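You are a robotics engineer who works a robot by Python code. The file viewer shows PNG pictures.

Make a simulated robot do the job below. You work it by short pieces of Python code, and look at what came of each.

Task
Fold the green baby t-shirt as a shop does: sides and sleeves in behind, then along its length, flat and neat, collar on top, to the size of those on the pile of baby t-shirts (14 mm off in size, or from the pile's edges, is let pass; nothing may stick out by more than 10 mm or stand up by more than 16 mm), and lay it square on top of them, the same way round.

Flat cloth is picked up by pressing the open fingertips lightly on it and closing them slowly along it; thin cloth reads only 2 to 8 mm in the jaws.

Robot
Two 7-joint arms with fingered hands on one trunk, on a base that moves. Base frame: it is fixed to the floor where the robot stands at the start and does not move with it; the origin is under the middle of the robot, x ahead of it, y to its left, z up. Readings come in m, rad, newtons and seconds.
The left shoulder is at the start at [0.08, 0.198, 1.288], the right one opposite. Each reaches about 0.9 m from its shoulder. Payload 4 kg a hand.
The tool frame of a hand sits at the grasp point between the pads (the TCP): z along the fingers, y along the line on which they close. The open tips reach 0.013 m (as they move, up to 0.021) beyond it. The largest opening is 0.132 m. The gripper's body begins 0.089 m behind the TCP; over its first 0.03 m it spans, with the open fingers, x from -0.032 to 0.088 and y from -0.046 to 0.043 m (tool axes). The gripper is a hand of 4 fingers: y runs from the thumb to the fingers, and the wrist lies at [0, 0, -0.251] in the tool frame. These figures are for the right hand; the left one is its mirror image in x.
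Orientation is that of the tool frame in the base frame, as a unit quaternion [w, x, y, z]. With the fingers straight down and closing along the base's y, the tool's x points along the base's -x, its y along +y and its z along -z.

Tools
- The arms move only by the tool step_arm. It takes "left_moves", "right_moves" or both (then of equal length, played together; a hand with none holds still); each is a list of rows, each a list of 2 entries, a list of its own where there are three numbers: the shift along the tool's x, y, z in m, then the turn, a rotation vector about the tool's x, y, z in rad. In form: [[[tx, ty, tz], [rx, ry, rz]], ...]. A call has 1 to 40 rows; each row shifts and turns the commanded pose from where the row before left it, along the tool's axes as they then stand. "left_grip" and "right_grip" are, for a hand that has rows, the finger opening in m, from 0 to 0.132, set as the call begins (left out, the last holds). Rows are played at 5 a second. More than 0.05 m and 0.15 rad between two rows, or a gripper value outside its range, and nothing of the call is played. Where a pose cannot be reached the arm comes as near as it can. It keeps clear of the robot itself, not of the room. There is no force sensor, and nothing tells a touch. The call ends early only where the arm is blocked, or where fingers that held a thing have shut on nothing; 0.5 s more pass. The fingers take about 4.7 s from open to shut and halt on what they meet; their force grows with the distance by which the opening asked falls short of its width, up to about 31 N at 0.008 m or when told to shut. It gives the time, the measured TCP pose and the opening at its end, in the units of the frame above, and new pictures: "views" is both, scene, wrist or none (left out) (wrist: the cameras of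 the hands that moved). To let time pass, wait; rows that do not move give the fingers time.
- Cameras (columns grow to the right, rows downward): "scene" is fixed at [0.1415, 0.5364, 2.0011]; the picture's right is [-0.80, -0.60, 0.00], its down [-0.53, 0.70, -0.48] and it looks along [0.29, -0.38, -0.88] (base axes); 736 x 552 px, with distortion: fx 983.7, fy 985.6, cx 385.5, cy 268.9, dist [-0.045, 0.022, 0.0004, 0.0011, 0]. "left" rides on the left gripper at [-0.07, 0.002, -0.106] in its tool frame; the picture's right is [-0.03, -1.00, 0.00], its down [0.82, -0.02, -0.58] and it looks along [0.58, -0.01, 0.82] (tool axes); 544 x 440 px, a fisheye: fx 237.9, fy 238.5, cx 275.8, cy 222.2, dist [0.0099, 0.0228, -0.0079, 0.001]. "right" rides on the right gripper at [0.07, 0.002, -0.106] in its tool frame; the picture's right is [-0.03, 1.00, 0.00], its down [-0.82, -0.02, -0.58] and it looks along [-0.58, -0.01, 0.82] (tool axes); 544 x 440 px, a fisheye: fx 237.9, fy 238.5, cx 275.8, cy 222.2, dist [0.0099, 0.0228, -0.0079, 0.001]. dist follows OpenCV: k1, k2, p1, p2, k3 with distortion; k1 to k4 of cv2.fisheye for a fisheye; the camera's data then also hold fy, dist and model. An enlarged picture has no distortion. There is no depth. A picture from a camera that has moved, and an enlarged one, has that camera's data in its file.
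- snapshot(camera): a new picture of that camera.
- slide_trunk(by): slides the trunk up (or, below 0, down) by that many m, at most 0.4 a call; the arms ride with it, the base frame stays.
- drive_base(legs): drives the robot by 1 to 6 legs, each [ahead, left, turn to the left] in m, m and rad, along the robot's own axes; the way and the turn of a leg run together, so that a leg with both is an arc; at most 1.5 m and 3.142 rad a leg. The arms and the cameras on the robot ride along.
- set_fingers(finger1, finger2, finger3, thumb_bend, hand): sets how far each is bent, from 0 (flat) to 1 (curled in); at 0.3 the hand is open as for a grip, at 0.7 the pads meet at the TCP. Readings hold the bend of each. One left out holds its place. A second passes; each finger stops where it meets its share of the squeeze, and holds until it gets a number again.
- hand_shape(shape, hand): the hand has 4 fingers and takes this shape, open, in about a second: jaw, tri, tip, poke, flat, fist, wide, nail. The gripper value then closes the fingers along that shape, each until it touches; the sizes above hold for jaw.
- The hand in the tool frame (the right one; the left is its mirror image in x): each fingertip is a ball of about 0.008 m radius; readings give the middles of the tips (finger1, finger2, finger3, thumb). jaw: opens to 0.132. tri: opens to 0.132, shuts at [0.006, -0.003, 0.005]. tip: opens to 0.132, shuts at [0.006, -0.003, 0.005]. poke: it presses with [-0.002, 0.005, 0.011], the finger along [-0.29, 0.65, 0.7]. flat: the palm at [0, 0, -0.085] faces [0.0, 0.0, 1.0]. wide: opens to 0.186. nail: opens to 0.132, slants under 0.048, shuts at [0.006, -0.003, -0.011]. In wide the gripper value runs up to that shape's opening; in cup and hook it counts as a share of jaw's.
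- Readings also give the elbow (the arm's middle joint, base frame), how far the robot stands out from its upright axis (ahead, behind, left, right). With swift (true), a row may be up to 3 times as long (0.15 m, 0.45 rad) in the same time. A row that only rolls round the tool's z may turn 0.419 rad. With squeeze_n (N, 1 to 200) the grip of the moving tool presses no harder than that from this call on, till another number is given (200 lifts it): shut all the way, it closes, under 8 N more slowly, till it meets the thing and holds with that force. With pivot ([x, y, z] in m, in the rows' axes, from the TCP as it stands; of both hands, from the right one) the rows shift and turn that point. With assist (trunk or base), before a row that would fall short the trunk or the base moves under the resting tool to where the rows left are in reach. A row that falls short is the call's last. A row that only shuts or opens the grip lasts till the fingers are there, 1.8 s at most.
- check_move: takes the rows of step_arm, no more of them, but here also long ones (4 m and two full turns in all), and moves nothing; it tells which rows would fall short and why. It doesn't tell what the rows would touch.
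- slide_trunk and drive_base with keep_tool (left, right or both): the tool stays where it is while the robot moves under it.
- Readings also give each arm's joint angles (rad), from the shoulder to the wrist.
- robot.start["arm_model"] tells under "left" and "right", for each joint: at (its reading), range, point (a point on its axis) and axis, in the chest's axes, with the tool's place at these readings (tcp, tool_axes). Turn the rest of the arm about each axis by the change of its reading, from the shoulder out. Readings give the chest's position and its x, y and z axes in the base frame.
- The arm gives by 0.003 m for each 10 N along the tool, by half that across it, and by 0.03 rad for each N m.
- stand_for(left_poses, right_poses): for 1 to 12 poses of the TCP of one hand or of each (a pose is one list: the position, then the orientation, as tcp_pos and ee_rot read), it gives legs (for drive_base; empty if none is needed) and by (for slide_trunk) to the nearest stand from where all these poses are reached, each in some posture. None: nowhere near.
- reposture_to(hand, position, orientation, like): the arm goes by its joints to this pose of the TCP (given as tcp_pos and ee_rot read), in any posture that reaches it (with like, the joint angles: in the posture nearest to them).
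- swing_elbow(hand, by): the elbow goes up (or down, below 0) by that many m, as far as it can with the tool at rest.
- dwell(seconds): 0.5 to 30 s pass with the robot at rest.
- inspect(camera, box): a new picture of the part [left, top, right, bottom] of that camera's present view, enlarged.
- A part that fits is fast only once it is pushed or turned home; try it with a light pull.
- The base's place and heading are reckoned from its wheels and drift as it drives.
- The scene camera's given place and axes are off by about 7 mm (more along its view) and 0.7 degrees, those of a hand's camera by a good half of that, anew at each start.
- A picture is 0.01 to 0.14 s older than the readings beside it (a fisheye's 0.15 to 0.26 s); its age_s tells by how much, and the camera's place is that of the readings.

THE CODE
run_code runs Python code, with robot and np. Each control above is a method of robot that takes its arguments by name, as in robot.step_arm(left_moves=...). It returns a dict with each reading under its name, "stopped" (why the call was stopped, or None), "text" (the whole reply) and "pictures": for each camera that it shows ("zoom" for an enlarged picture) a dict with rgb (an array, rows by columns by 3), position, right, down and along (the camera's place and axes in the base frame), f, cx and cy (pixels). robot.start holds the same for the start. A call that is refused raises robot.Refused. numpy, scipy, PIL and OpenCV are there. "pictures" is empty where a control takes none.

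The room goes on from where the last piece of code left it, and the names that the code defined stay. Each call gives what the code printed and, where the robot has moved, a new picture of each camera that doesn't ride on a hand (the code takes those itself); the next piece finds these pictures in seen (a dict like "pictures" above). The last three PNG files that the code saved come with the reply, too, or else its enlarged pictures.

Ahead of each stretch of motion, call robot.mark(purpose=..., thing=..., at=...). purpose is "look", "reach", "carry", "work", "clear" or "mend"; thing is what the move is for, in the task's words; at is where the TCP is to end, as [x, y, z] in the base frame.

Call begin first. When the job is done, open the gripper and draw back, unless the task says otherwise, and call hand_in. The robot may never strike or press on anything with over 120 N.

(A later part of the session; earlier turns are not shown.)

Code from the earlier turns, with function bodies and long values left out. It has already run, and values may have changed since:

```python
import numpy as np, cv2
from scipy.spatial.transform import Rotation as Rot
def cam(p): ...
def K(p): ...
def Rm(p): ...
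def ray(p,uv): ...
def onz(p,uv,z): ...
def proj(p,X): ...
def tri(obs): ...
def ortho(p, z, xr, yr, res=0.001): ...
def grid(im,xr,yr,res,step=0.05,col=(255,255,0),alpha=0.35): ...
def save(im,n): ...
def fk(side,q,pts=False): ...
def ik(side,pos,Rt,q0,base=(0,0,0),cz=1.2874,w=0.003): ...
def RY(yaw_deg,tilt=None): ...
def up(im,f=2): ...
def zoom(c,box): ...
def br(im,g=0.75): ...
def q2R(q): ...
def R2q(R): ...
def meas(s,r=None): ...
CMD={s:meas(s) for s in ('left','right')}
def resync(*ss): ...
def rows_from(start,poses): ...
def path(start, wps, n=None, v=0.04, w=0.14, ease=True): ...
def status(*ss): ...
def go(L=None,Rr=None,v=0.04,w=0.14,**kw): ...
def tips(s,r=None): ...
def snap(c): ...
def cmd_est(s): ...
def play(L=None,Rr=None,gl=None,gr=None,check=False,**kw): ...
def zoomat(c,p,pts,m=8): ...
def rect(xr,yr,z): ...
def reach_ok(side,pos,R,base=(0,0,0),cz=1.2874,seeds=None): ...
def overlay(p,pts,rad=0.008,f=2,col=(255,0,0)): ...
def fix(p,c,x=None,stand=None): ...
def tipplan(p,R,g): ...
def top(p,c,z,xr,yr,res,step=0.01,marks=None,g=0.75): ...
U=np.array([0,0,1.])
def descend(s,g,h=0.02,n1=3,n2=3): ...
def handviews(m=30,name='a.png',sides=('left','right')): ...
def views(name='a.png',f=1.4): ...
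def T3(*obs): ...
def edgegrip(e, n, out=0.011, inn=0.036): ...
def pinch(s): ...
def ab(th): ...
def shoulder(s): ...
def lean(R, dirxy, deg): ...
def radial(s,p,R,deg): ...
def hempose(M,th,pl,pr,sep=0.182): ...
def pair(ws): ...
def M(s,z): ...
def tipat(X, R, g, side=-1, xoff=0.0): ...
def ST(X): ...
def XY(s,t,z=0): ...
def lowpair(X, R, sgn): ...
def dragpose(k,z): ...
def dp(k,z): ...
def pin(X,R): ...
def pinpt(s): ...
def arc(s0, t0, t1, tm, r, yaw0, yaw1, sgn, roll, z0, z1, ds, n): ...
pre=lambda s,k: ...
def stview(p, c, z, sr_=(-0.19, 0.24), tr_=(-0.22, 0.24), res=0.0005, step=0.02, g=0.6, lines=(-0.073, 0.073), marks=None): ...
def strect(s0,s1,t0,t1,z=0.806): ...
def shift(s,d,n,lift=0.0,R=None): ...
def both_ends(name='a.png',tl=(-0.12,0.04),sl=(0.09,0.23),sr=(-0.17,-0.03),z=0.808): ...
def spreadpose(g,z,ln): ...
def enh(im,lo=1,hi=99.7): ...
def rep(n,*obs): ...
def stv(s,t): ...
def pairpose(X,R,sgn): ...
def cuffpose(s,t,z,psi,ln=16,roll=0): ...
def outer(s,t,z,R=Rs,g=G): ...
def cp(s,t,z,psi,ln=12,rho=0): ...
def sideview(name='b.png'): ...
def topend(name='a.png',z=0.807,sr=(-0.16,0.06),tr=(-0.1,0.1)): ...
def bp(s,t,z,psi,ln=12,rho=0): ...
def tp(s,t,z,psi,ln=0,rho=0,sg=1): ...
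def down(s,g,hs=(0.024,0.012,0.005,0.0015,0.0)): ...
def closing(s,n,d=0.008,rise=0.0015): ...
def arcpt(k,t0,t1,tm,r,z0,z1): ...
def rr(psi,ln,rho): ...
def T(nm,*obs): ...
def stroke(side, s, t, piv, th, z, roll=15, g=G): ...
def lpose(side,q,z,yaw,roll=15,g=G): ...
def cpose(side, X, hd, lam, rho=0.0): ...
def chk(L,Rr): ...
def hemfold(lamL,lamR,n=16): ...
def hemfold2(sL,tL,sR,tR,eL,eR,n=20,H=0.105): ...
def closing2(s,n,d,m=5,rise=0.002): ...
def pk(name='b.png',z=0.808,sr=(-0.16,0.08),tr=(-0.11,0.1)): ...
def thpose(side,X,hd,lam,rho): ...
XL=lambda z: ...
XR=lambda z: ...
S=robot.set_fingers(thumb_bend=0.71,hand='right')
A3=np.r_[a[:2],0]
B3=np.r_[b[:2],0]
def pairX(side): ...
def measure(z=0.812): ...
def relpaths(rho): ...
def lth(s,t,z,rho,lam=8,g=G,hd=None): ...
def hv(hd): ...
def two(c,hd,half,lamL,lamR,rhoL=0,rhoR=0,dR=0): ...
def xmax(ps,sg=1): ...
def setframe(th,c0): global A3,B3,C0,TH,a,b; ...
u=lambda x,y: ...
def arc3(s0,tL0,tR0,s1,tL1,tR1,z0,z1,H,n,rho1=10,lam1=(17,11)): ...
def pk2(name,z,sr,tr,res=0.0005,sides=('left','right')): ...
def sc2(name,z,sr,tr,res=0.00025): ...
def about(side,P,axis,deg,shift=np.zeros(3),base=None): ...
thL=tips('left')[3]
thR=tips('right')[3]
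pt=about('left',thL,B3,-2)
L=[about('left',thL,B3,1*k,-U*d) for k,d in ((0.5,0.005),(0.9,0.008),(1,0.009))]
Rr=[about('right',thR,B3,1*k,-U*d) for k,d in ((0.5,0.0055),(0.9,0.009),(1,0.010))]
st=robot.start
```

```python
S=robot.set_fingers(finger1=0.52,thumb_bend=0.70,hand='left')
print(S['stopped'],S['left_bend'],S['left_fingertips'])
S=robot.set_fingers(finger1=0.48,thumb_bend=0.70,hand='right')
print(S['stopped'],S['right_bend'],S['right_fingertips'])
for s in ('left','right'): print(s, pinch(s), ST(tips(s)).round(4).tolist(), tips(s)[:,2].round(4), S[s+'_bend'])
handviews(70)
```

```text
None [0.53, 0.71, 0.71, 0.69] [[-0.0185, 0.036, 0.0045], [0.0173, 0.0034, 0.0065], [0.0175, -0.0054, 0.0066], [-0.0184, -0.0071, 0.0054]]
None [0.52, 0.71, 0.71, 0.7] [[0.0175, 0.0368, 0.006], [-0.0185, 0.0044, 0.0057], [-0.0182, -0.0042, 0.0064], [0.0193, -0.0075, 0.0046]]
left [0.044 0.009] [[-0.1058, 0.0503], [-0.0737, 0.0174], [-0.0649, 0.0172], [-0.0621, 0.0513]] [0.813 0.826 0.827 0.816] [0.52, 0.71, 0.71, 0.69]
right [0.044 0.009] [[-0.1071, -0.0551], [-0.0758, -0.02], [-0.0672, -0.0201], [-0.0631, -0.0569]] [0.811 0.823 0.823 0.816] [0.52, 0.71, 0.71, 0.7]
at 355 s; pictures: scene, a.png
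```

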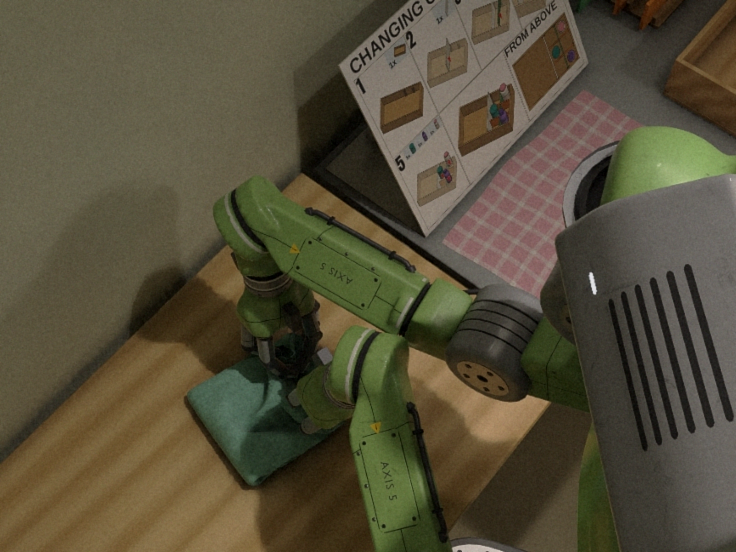

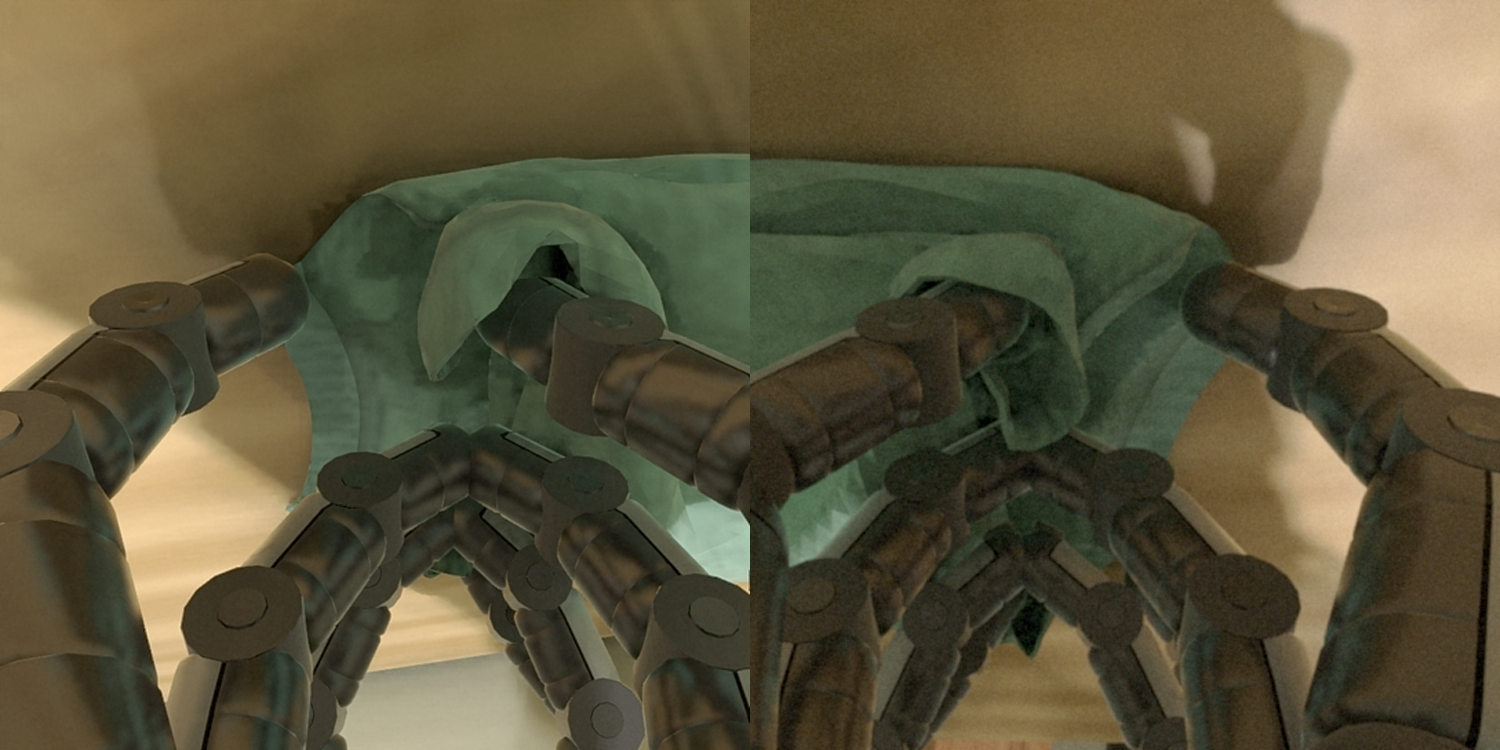

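```python
r=robot.snapshot(camera='left'); print([k for k in r.keys()])
if 'left_bend' in r:
    S=r
    for s in ('left','right'): print(s, ST(tips(s)).round(4).tolist(), tips(s)[:,2].round(4), S[s+'_bend'])
pk2('b.png',0.805,(-0.14,-0.03),(-0.09,0.09),res=0.00018)
```

```text
['stopped', 'text', 'taken', 'pictures']
at 355 s; pictures: b.png
```

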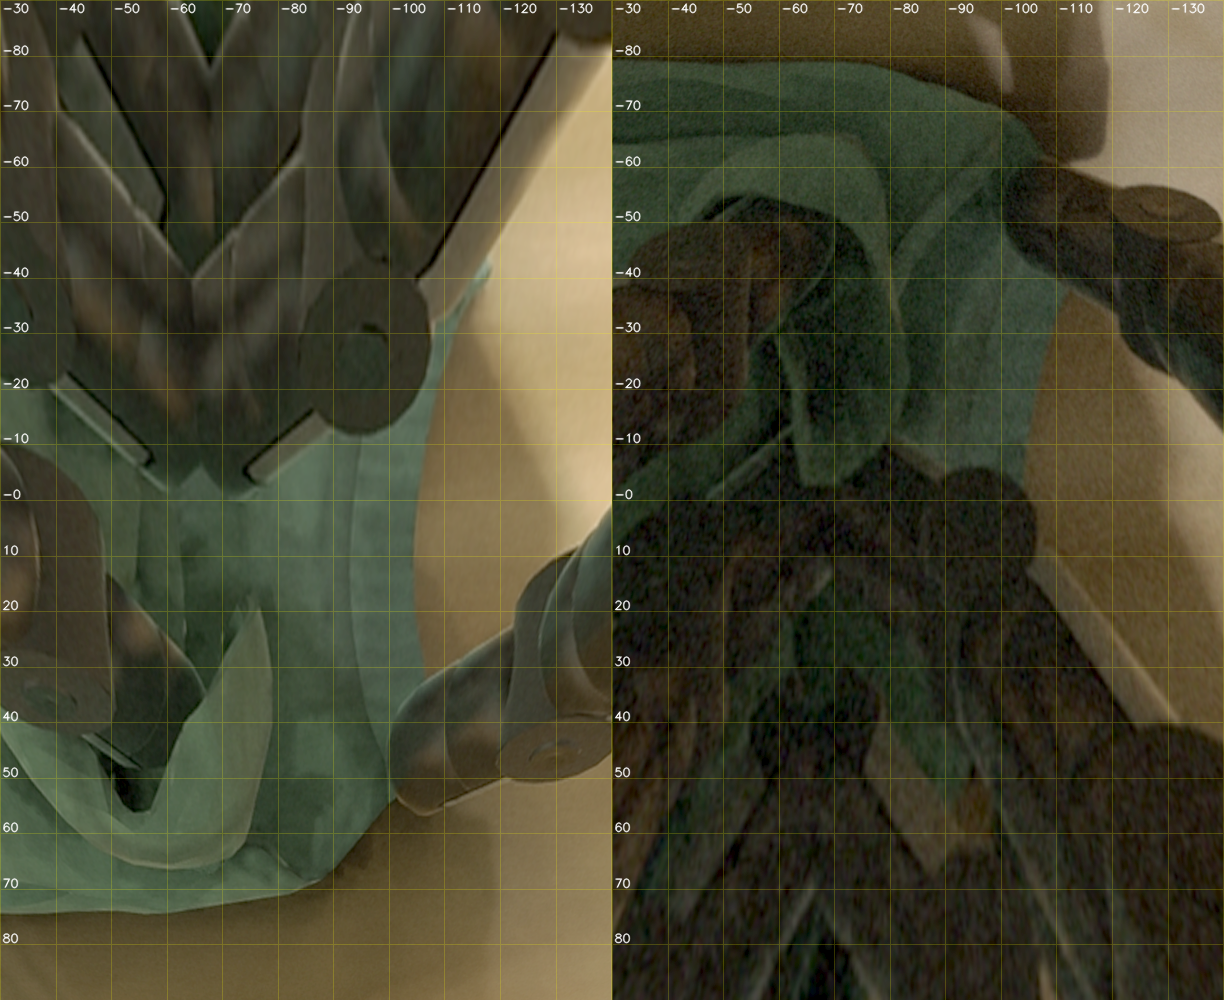

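```python
thL=tips('left')[3]; thR=tips('right')[3]
def rl(side,P,drho,dlam,shift=np.zeros(3),base=None):
    q=about(side,P,B3,-drho,base=base)
    sg=-1 if side=='left' else 1
    return about(side,P,A3,sg*dlam,shift,base=q)
# sign check for lean
for s,P in (('left',thL),('right',thR)):
    q=rl(s,P,0,3); print(s, CMD[s][1][:,2]@B3, q[1][:,2]@B3)
for dl in (0,2,4):
    L=[rl('left',thL,0,dl/2),rl('left',thL,6,dl)]; Rr=[rl('right',thR,-4,dl/2),rl('right',thR,3.5,dl)]
    print(dl,chk(L,Rr)[:130])
```

```text
left -0.3420201433256687 -0.39054398483779695
right 0.24192189559966776 0.2921784663368955
0 every row is in reach
2 left hand would fall short: row 2 (row 2: the arm would meet the other arm; short by 0.001 m and 0.07 rad; the last pose is in rea
4 every row is in reach
at 355 s; pictures: scene
```

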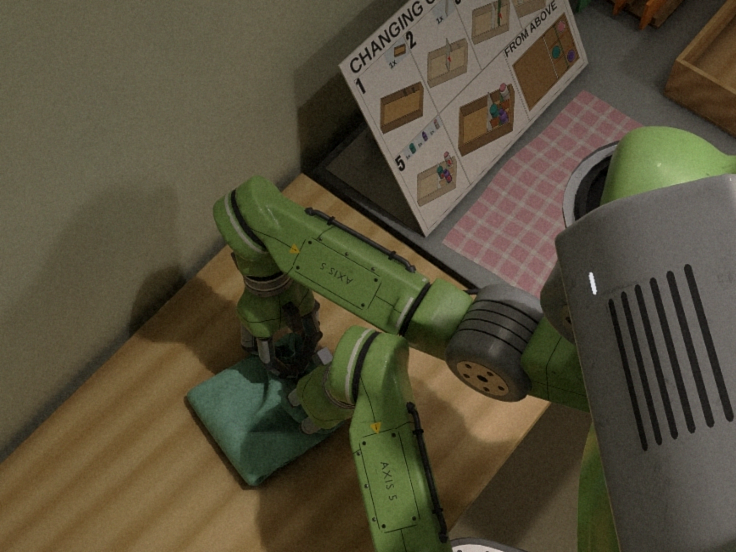

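```python
baseL,baseR=CMD['left'],CMD['right']
L=[rl('left',thL,2.5,2,base=baseL),rl('left',thL,5,4,base=baseL),rl('left',thL,5,4,base=baseL)]
Rr=[rl('right',thR,-2,2,base=baseR),rl('right',thR,-3,4,base=baseR),rl('right',thR,-3,4,base=baseR)]
r=chk(L,Rr); print(r[:130]); assert r.startswith('every')
play(L,Rr)
for s in ('left','right'): print(s, ST(tips(s)).round(4).tolist(), tips(s)[:,2].round(4), S[s+'_bend'])
handviews(70)
```

```text
left hand would fall short: row 2 (row 2: the arm would meet the other arm; short by 0.001 m and 0.052 rad; the last pose is in re
Traceback (most recent call last):
  File "code152", line 4, in <module>
    r=chk(L,Rr); print(r[:130]); assert r.startswith('every')
                                        ~~~~~~~~~~~~^^^^^^^^^
AssertionError
at 355 s; pictures: scene
```

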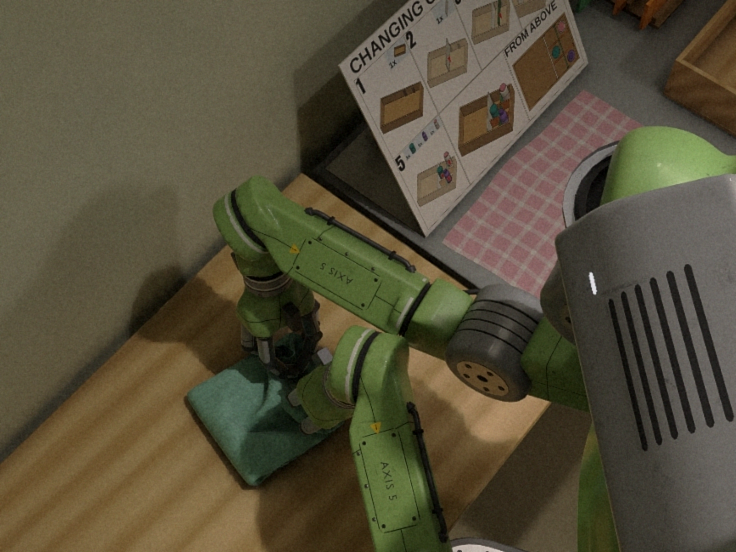

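```python
L=[rl('left',thL,-0.5,0,base=baseL),rl('left',thL,-1,0,base=baseL),rl('left',thL,-1,0,base=baseL)]
Rr=[rl('right',thR,-1.5,1,base=baseR),rl('right',thR,-2.5,2,base=baseR),rl('right',thR,-2.5,2,base=baseR)]
r=chk(None,Rr); print(r[:130])
if r.startswith('every'):
    play(None,Rr)
    for s in ('left','right'): print(s, ST(tips(s)).round(4).tolist(), tips(s)[:,2].round(4), S[s+'_bend'])
    handviews(70)
```

```text
every row is in reach
t=356.1 right: p=[0.5545, 0.2023, 0.8245] err_mm=[0.4, -1.1, 0.3] rot_err=[0.0, -0.002, 0.003] gap=0.0365 bend=[0.48, 0.71, 0.71, 0.69]
left [[-0.1057, 0.0502], [-0.0736, 0.0174], [-0.0648, 0.0171], [-0.0608, 0.0512]] [0.812 0.826 0.827 0.816] [0.52, 0.71, 0.71, 0.69]
right [[-0.1152, -0.0565], [-0.0759, -0.0204], [-0.0672, -0.0205], [-0.0631, -0.0568]] [0.812 0.824 0.824 0.814] [0.48, 0.71, 0.71, 0.69]
at 356 s; pictures: scene, a.png
```

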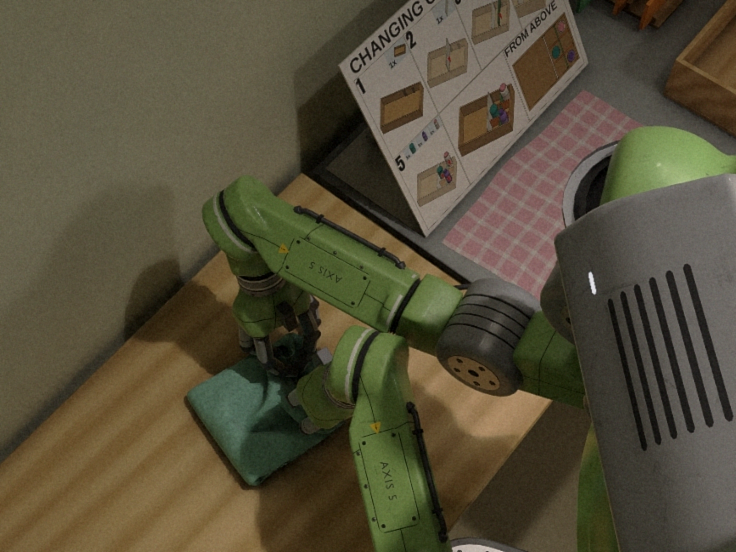

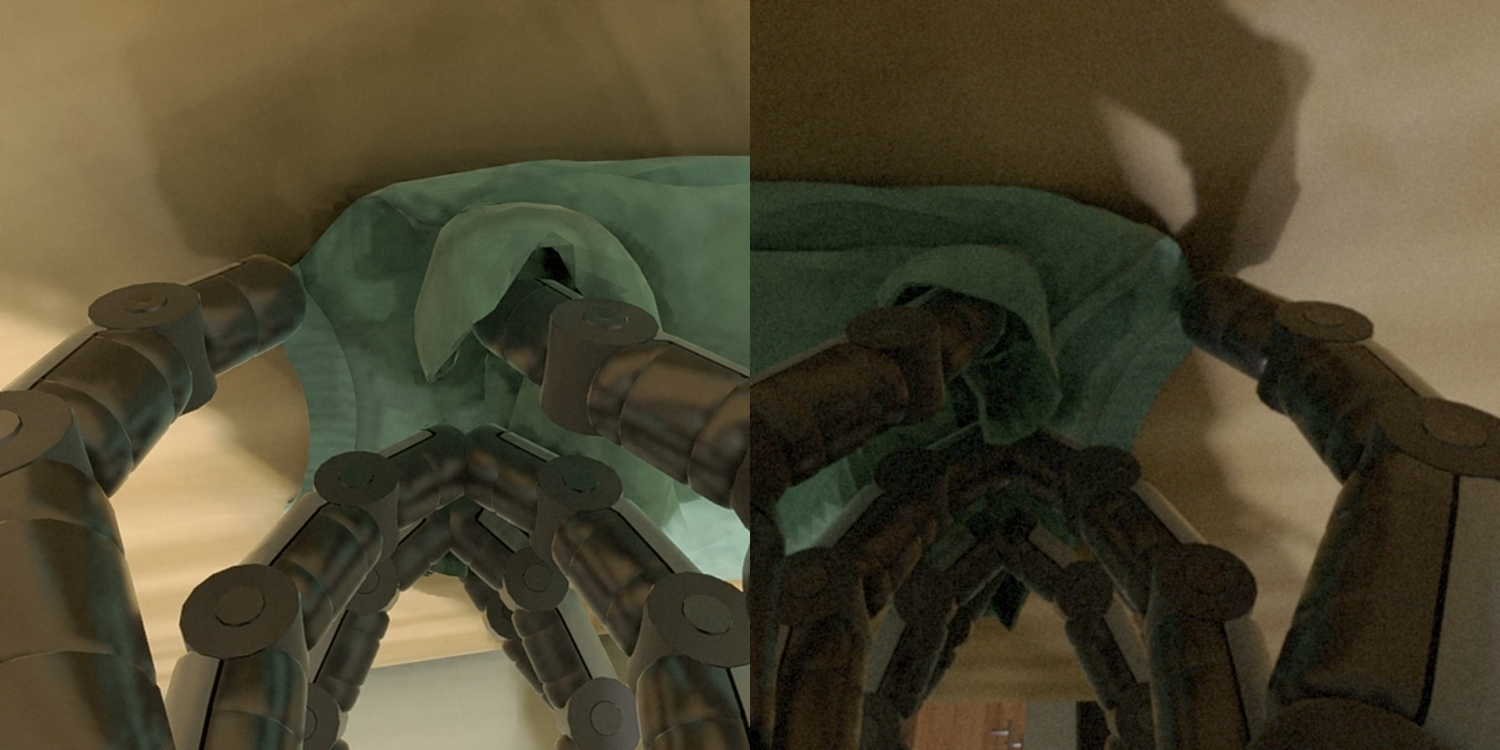

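```python
for dl,dr in ((4,5),(3.5,5),(3,5)):
    L=[rl('left',thL,dl*k,0,-0.001*k*U,base=baseL) for k in (0.5,1)]
    Rr=[rl('right',thR,-2.5+dr*k,2,base=baseR) for k in (0.5,1)]
    r=chk(L,Rr); print(dl,r[:130])
    if r.startswith('every'): break
assert r.startswith('every')
play(L,Rr)
for s in ('left','right'): print(s, ST(tips(s)).round(4).tolist(), tips(s)[:,2].round(4), S[s+'_bend'])
S=robot.set_fingers(finger1=0.62,thumb_bend=0.70,hand='left')
S=robot.set_fingers(finger1=0.60,thumb_bend=0.70,hand='right')
for s in ('left','right'): print(s, ST(tips(s)).round(4).tolist(), tips(s)[:,2].round(4), S[s+'_bend'])
handviews(70)
```

```text
4 every row is in reach
t=357.0 left: p=[0.4818, 0.2228, 0.8265] err_mm=[0.9, -0.4, 2.2] rot_err=[-0.021, 0.002, -0.001] gap=0.0296 bend=[0.53, 0.71, 0.71, 0.69]
t=357.0 right: p=[0.5535, 0.2021, 0.8255] err_mm=[-0.4, -0.7, 2.0] rot_err=[-0.004, -0.005, 0.004] gap=0.037 bend=[0.48, 0.71, 0.71, 0.69]
left [[-0.1067, 0.0501], [-0.0752, 0.0173], [-0.0664, 0.0171], [-0.062, 0.0511]] [0.811 0.826 0.827 0.816] [0.53, 0.71, 0.71, 0.69]
right [[-0.1146, -0.0555], [-0.0762, -0.0195], [-0.0676, -0.0196], [-0.0627, -0.056]] [0.81  0.825 0.825 0.816] [0.48, 0.71, 0.71, 0.69]
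left [[-0.0861, 0.0508], [-0.0747, 0.0172], [-0.066, 0.017], [-0.0616, 0.051]] [0.813 0.825 0.826 0.815] [0.65, 0.71, 0.71, 0.69]
right [[-0.0936, -0.0551], [-0.0764, -0.0195], [-0.0678, -0.0196], [-0.0629, -0.056]] [0.813 0.823 0.824 0.814] [0.61, 0.71, 0.71, 0.69]
at 360 s; pictures: scene, a.png
```

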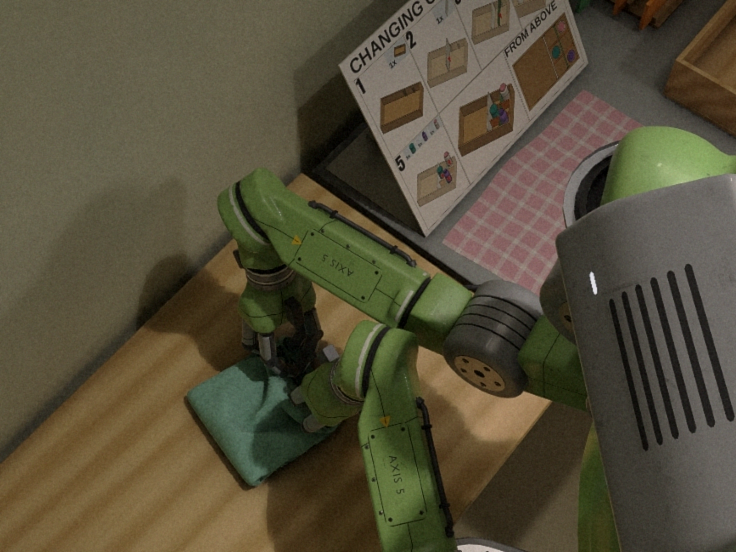

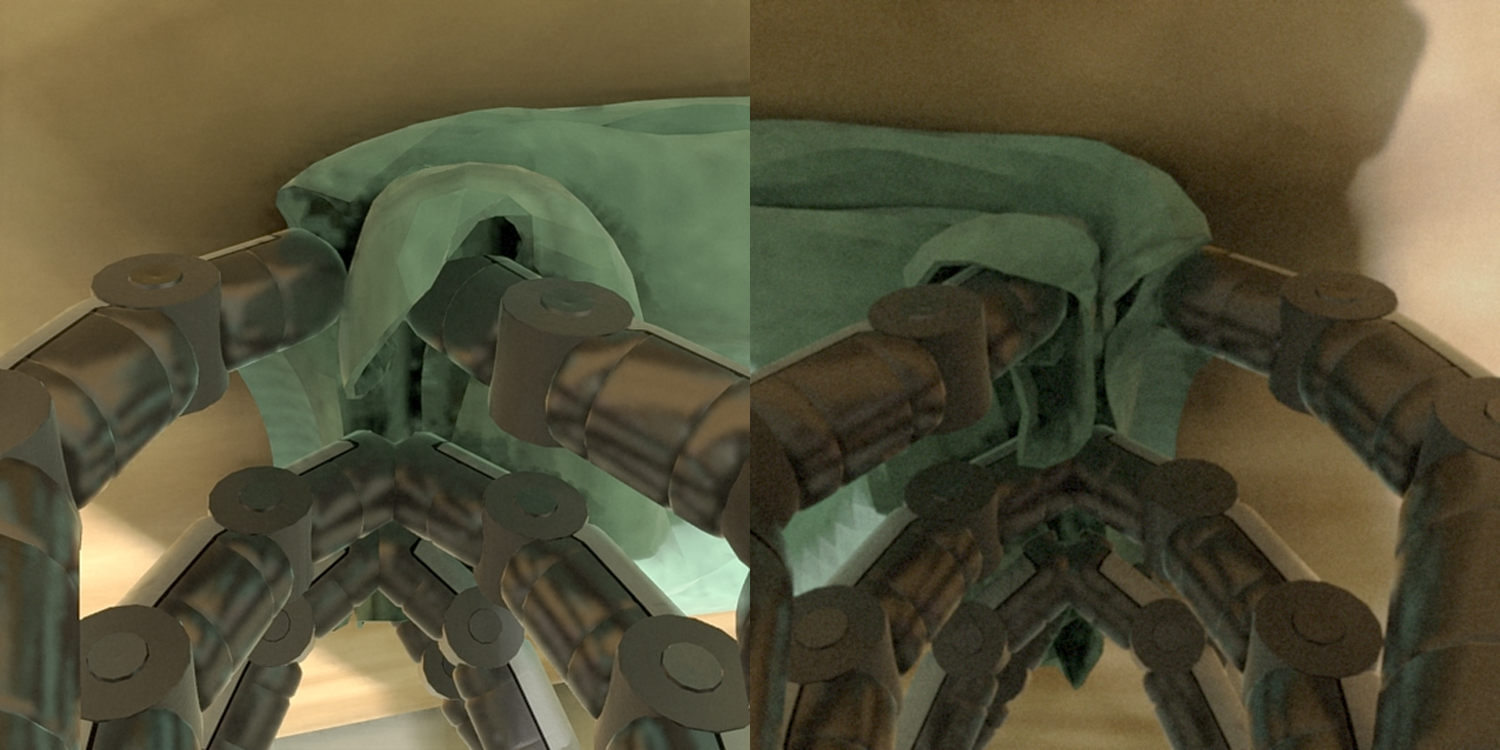

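```python
S=robot.set_fingers(finger1=0.78,thumb_bend=0.72,hand='left')
S=robot.set_fingers(finger1=0.78,thumb_bend=0.72,hand='right')
for s in ('left','right'): print(s, pinch(s), ST(tips(s)).round(4).tolist(), tips(s)[:,2].round(4), S[s+'_bend'])
handviews(70)
```

```text
left [0.017 0.009] [[-0.0766, 0.0523], [-0.0749, 0.0173], [-0.0662, 0.0171], [-0.0595, 0.0509]] [0.818 0.825 0.826 0.816] [0.72, 0.71, 0.71, 0.69]
right [0.02  0.009] [[-0.0807, -0.0565], [-0.0765, -0.0199], [-0.0679, -0.02], [-0.0606, -0.056]] [0.817 0.824 0.824 0.816] [0.71, 0.71, 0.71, 0.69]
at 361 s; pictures: scene, a.png
```

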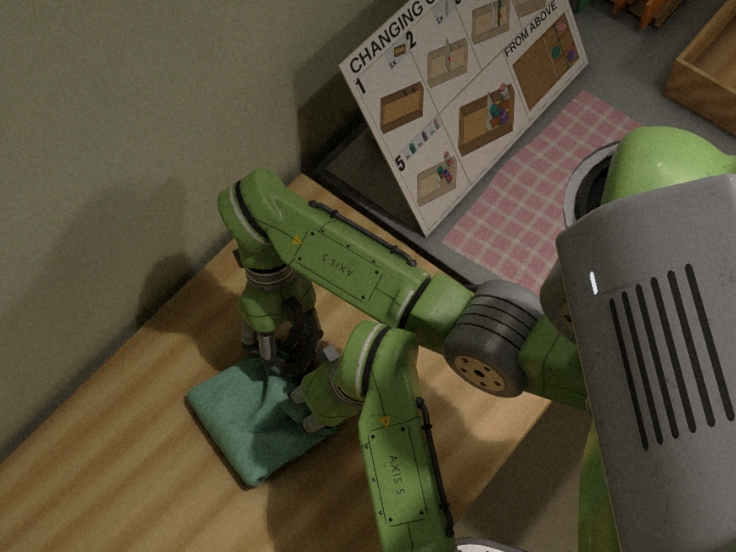

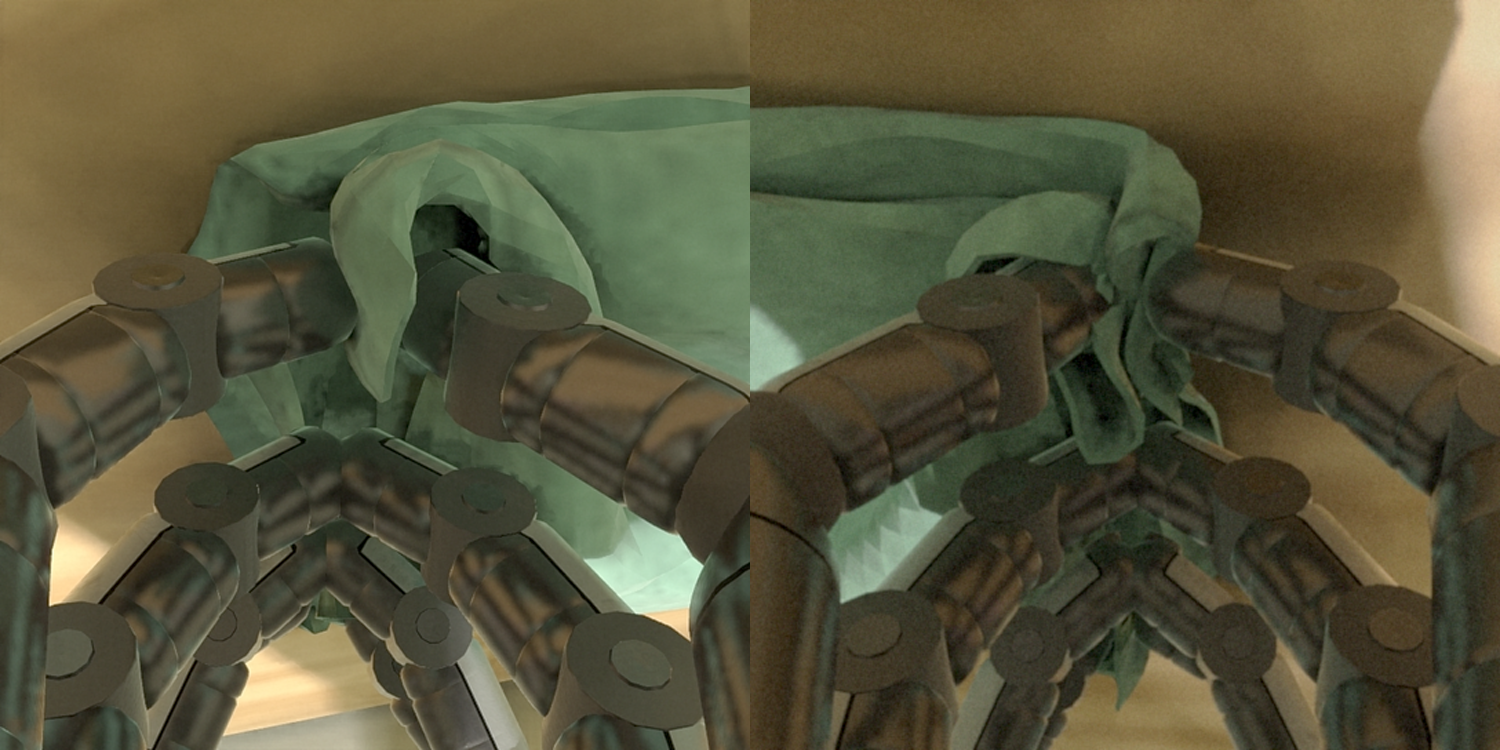

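```python
def wrist(p,R): return p-0.251*R[:,2]
wl=wrist(*CMD['left']); wr=wrist(*CMD['right']); el=np.array(S['left_elbow']); er=np.array(S['right_elbow'])
print(wl,wr,el,er,S['chest position'],S['trunk travel left (down, up)'])
def segd(p0,p1,q0,q1):
    u=np.linspace(0,1,41)[:,None]; P=p0+(p1-p0)*u; Q=q0+(q1-q0)*u
    D=np.linalg.norm(P[:,None]-Q[None],axis=2); i=np.unravel_index(D.argmin(),D.shape); return D.min().round(3),i
print(segd(el,wl,er,wr), segd(wl,CMD['left'][0]-0.1*CMD['left'][1][:,2],wr,CMD['right'][0]-0.1*CMD['right'][1][:,2]))
thL=tips('left')[3]; thR=tips('right')[3]; pcR=tips('right')[[0,3]].mean(0)
for dL,dR,ll,lr in ((6,0,0,0),(6,6,0,0),(10,10,0,0),(10,10,4,4),(10,10,-4,6),(10,10,0,8),(14,14,0,8),(10,5,0,8)):
    L=[rl('left',thL,dL*k,ll*k) for k in (0.33,0.66,1)]; Rr=[rl('right',pcR,dR*k,lr*k) for k in (0.33,0.66,1)]
    print(dL,dR,ll,lr,chk(L,Rr)[:110], segd(el,wrist(*L[-1]),er,wrist(*Rr[-1])))
pk2('b.png',0.806,(-0.14,-0.02),(-0.02,0.09),res=0.00012,sides=('left',))
```

```text
[0.388 0.211 1.057] [0.612 0.153 1.063] [0.154 0.412 1.023] [0.304 0.119 1.063] [0.0699, 0.2652, 1.2869] [-0.697, 0.143]
(np.float64(0.083), (np.int64(40), np.int64(12))) (np.float64(0.138), (np.int64(40), np.int64(40)))
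6 0 0 0 every row is in reach (np.float64(0.061), (np.int64(40), np.int64(11)))
6 6 0 0 every row is in reach (np.float64(0.067), (np.int64(40), np.int64(11)))
10 10 0 0 every row is in reach (np.float64(0.057), (np.int64(40), np.int64(10)))
10 10 4 4 every row is in reach (np.float64(0.063), (np.int64(40), np.int64(7)))
10 10 -4 6 every row is in reach (np.float64(0.053), (np.int64(40), np.int64(11)))
10 10 0 8 left hand would fall short: row 3 (row 3: the arm would meet the other arm; short by 0.001 m and 0.052 rad; th (np.float64(0.058), (np.int64(40), np.int64(9)))
14 14 0 8 left hand would fall short: row 1, 3 (row 1: the arm would meet the other arm; short by 0.001 m and 0.052 rad; (np.float64(0.048), (np.int64(40), np.int64(8)))
10 5 0 8 left hand would fall short: row 2, 3 (row 2: the arm would meet the other arm; short by 0.001 m and 0.052 rad; (np.float64(0.054), (np.int64(40), np.int64(9)))
at 361 s; pictures: scene, b.png
```

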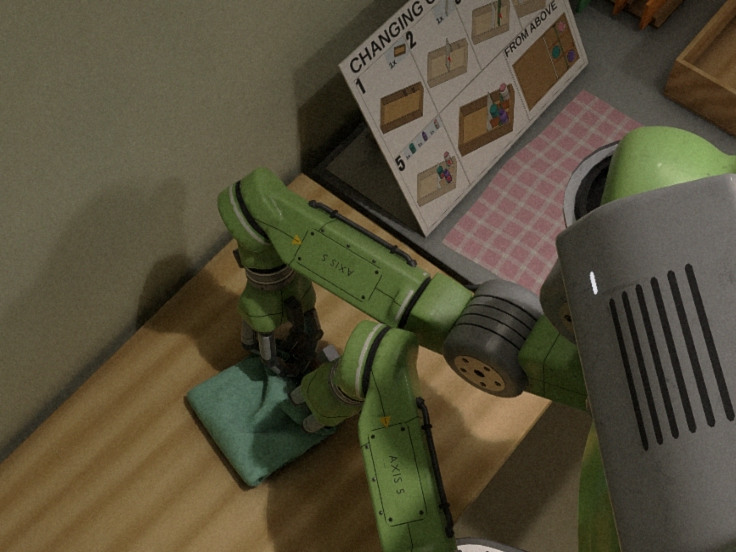

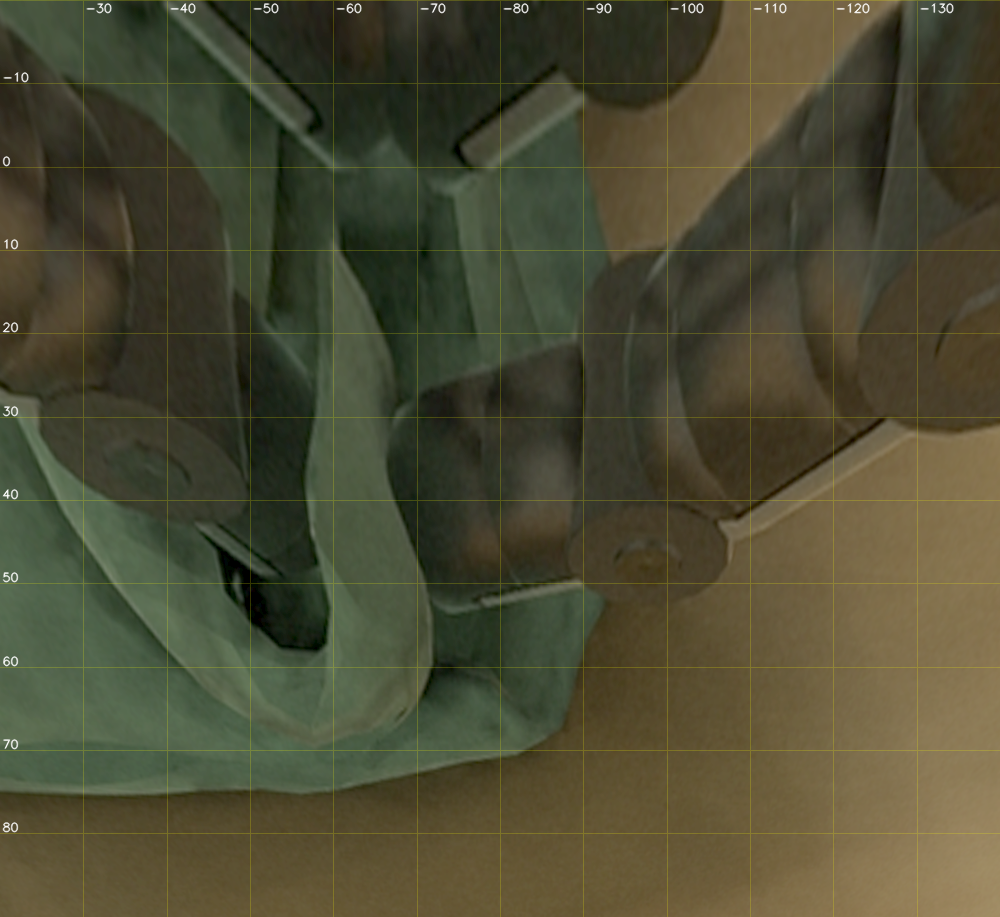

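```python
robot.mark(purpose='mend',thing='near shoulder of the green baby t-shirt',at=CMD['left'][0].tolist())
S=robot.swing_elbow(hand='right',by=0.035); print(S['stopped'],S['right_elbow'])
status()
baseL=CMD['left']; thL=tips('left')[3]
print('rho',np.degrees(np.arcsin(baseL[1][:,2]@A3/np.cos(np.radians(20)))))
for d in (8,14,18):
    print(d,chk([rl('left',thL,d*k,0) for k in (0.33,0.66,1)],None)[:120])
play([rl('left',thL,-3.5,0,base=baseL),rl('left',thL,-6,0,base=baseL)],None)
S=robot.set_fingers(finger1=0.50,thumb_bend=0.70,hand='left')
for s in ('left','right'): print(s, pinch(s), ST(tips(s)).round(4).tolist(), tips(s)[:,2].round(4), S[s+'_bend'])
handviews(70)
pk2('b.png',0.806,(-0.14,-0.02),(-0.02,0.09),res=0.00012,sides=('left',))
```

```text
None [0.304, 0.119, 1.063]
t=361.8 left: p=[0.4819, 0.2231, 0.8252] err_mm=[1.0, -0.1, 0.9] rot_err=[-0.019, 0.001, -0.003] gap=0.0008 bend=[0.72, 0.71, 0.71, 0.69]
t=361.8 right: p=[0.5538, 0.2016, 0.8246] err_mm=[-0.1, -1.2, 1.1] rot_err=[0.001, -0.004, 0.005] gap=0.0036 bend=[0.71, 0.71, 0.71, 0.69]
rho 9.000000000000002
8 every row is in reach
14 left hand would fall short: row 1, 2, 3 (row 1: the arm would meet the other arm; short by 0.001 m and 0.087 rad; the la
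18 left hand would fall short: row 1, 2, 3 (row 1: the arm would meet the other arm; short by 0.002 m and 0.105 rad; the la
t=362.7 left: p=[0.482, 0.2243, 0.8265] err_mm=[0.9, 0.2, 1.0] rot_err=[-0.017, 0.003, -0.0] gap=0.0008 bend=[0.72, 0.71, 0.71, 0.69]
left [0.048 0.009] [[-0.1096, 0.0508], [-0.0739, 0.0169], [-0.0651, 0.0166], [-0.0621, 0.0516]] [0.816 0.827 0.827 0.816] [0.51, 0.71, 0.71, 0.7]
right [0.019 0.009] [[-0.0796, -0.0564], [-0.0764, -0.02], [-0.0678, -0.02], [-0.0605, -0.056]] [0.817 0.824 0.824 0.816] [0.71, 0.71, 0.71, 0.69]
at 364 s; pictures: scene, a.png, b.png
```

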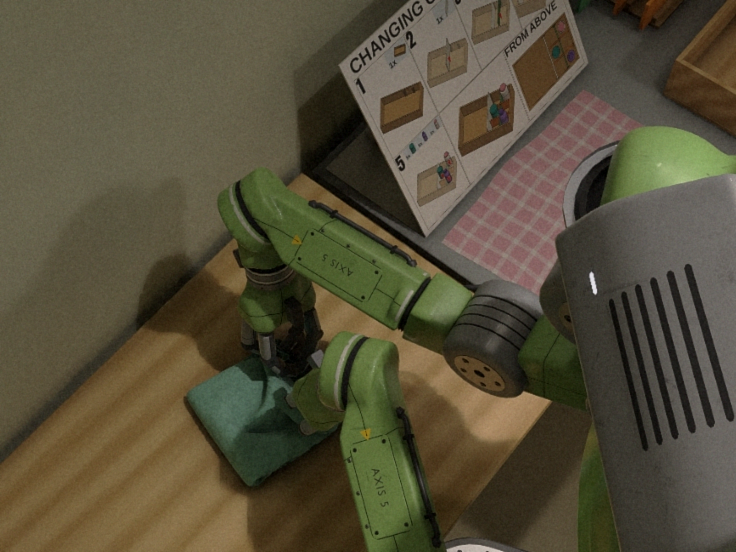

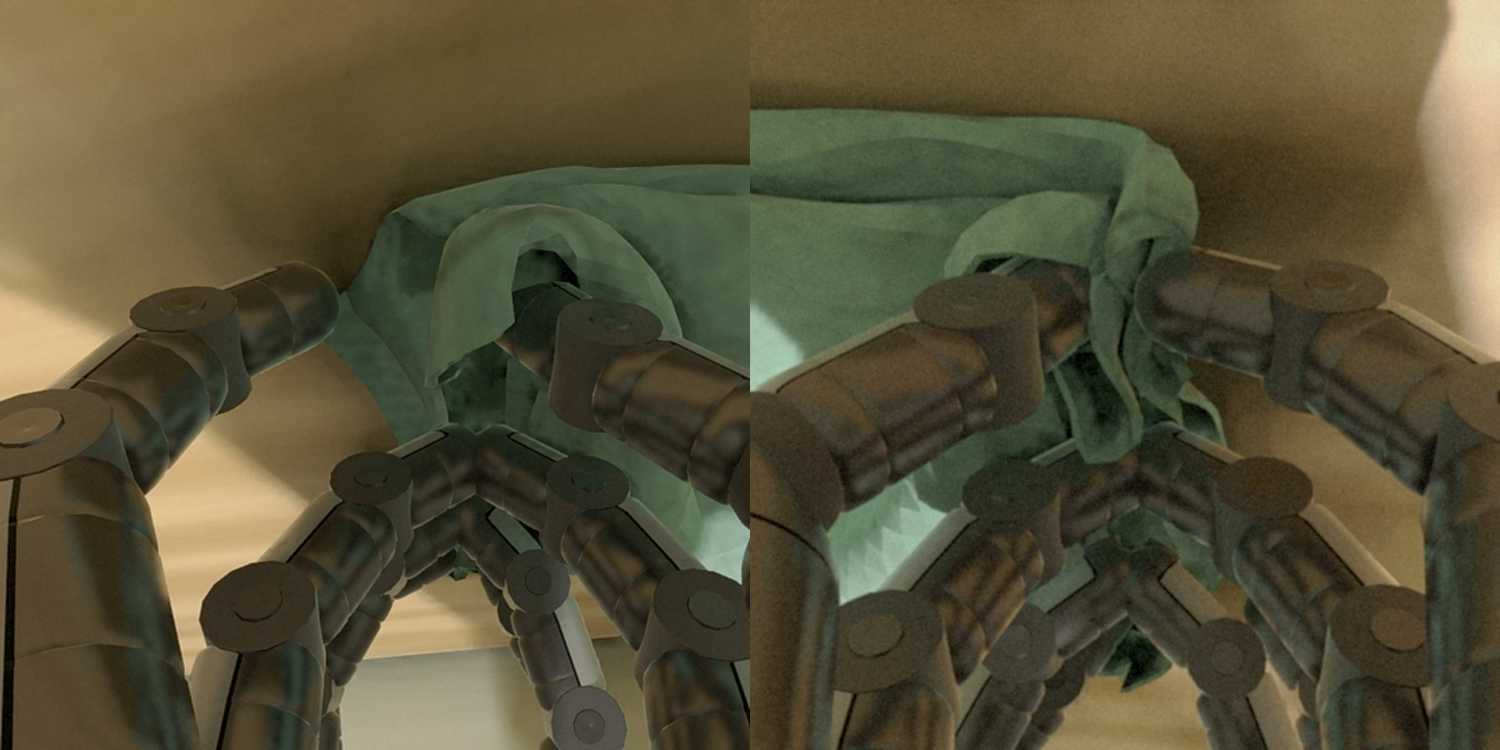

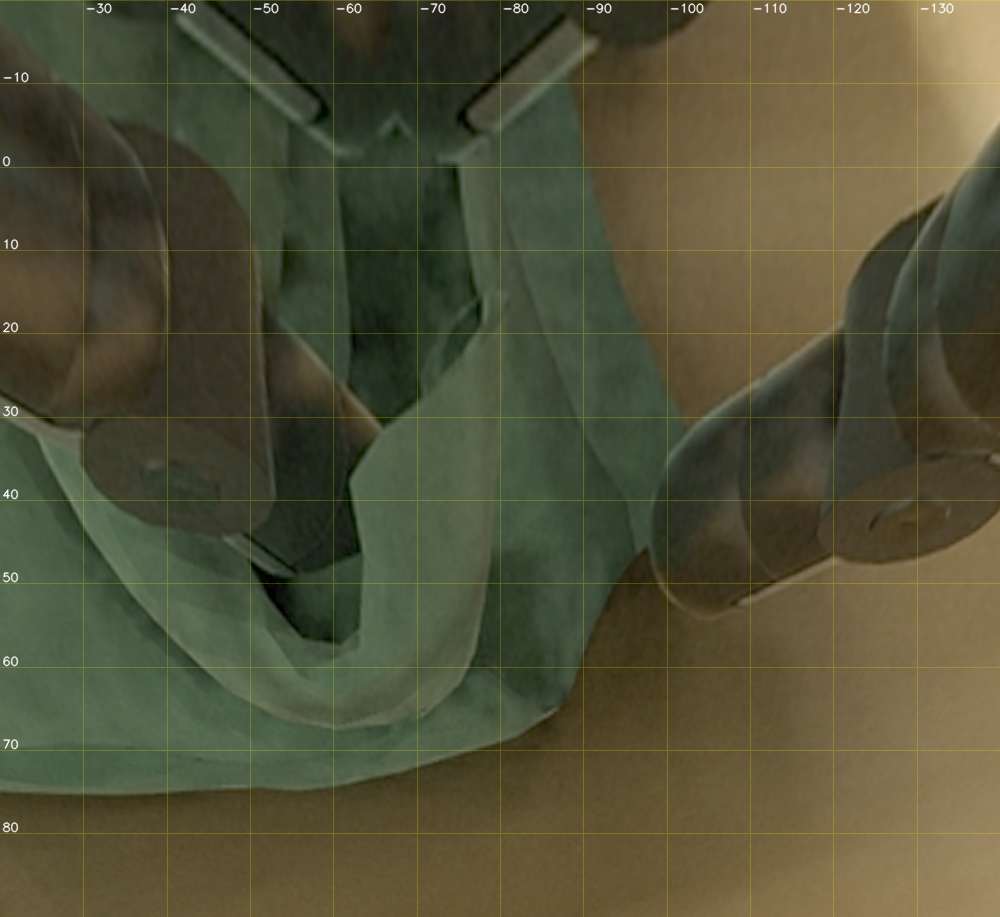

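```python
baseL=CMD['left']; thL=tips('left')[3]
sh=0.012*A3+0.0015*B3
L=[rl('left',thL,0,0,0.004*U+0.15*sh,base=baseL),rl('left',thL,0,0,0.005*U+0.6*sh,base=baseL),rl('left',thL,0,0,0.003*U+sh,base=baseL),rl('left',thL,1,0,-0.0005*U+sh,base=baseL)]
r=chk(L,None); print(r[:100]); assert r.startswith('every')
play(L,None)
S=robot.set_fingers(finger1=0.47,thumb_bend=0.70,hand='left')
for s in ('left','right'): print(s, pinch(s), ST(tips(s)).round(4).tolist(), tips(s)[:,2].round(4), S[s+'_bend'])
handviews(70)
pk2('b.png',0.806,(-0.14,-0.02),(-0.02,0.09),res=0.00012,sides=('left',))
```

```text
every row is in reach
t=365.1 left: p=[0.484, 0.2355, 0.8258] err_mm=[1.0, -0.4, 1.0] rot_err=[-0.021, 0.006, 0.0] gap=0.0336 bend=[0.5, 0.71, 0.71, 0.7]
left [0.053 0.009] [[-0.1045, 0.0523], [-0.0623, 0.0188], [-0.0535, 0.0186], [-0.0514, 0.0537]] [0.812 0.825 0.826 0.816] [0.47, 0.71, 0.71, 0.7]
right [0.019 0.009] [[-0.0796, -0.0563], [-0.0765, -0.0199], [-0.0678, -0.0199], [-0.0605, -0.0559]] [0.817 0.824 0.824 0.816] [0.71, 0.71, 0.71, 0.69]
at 366 s; pictures: scene, a.png, b.png
```

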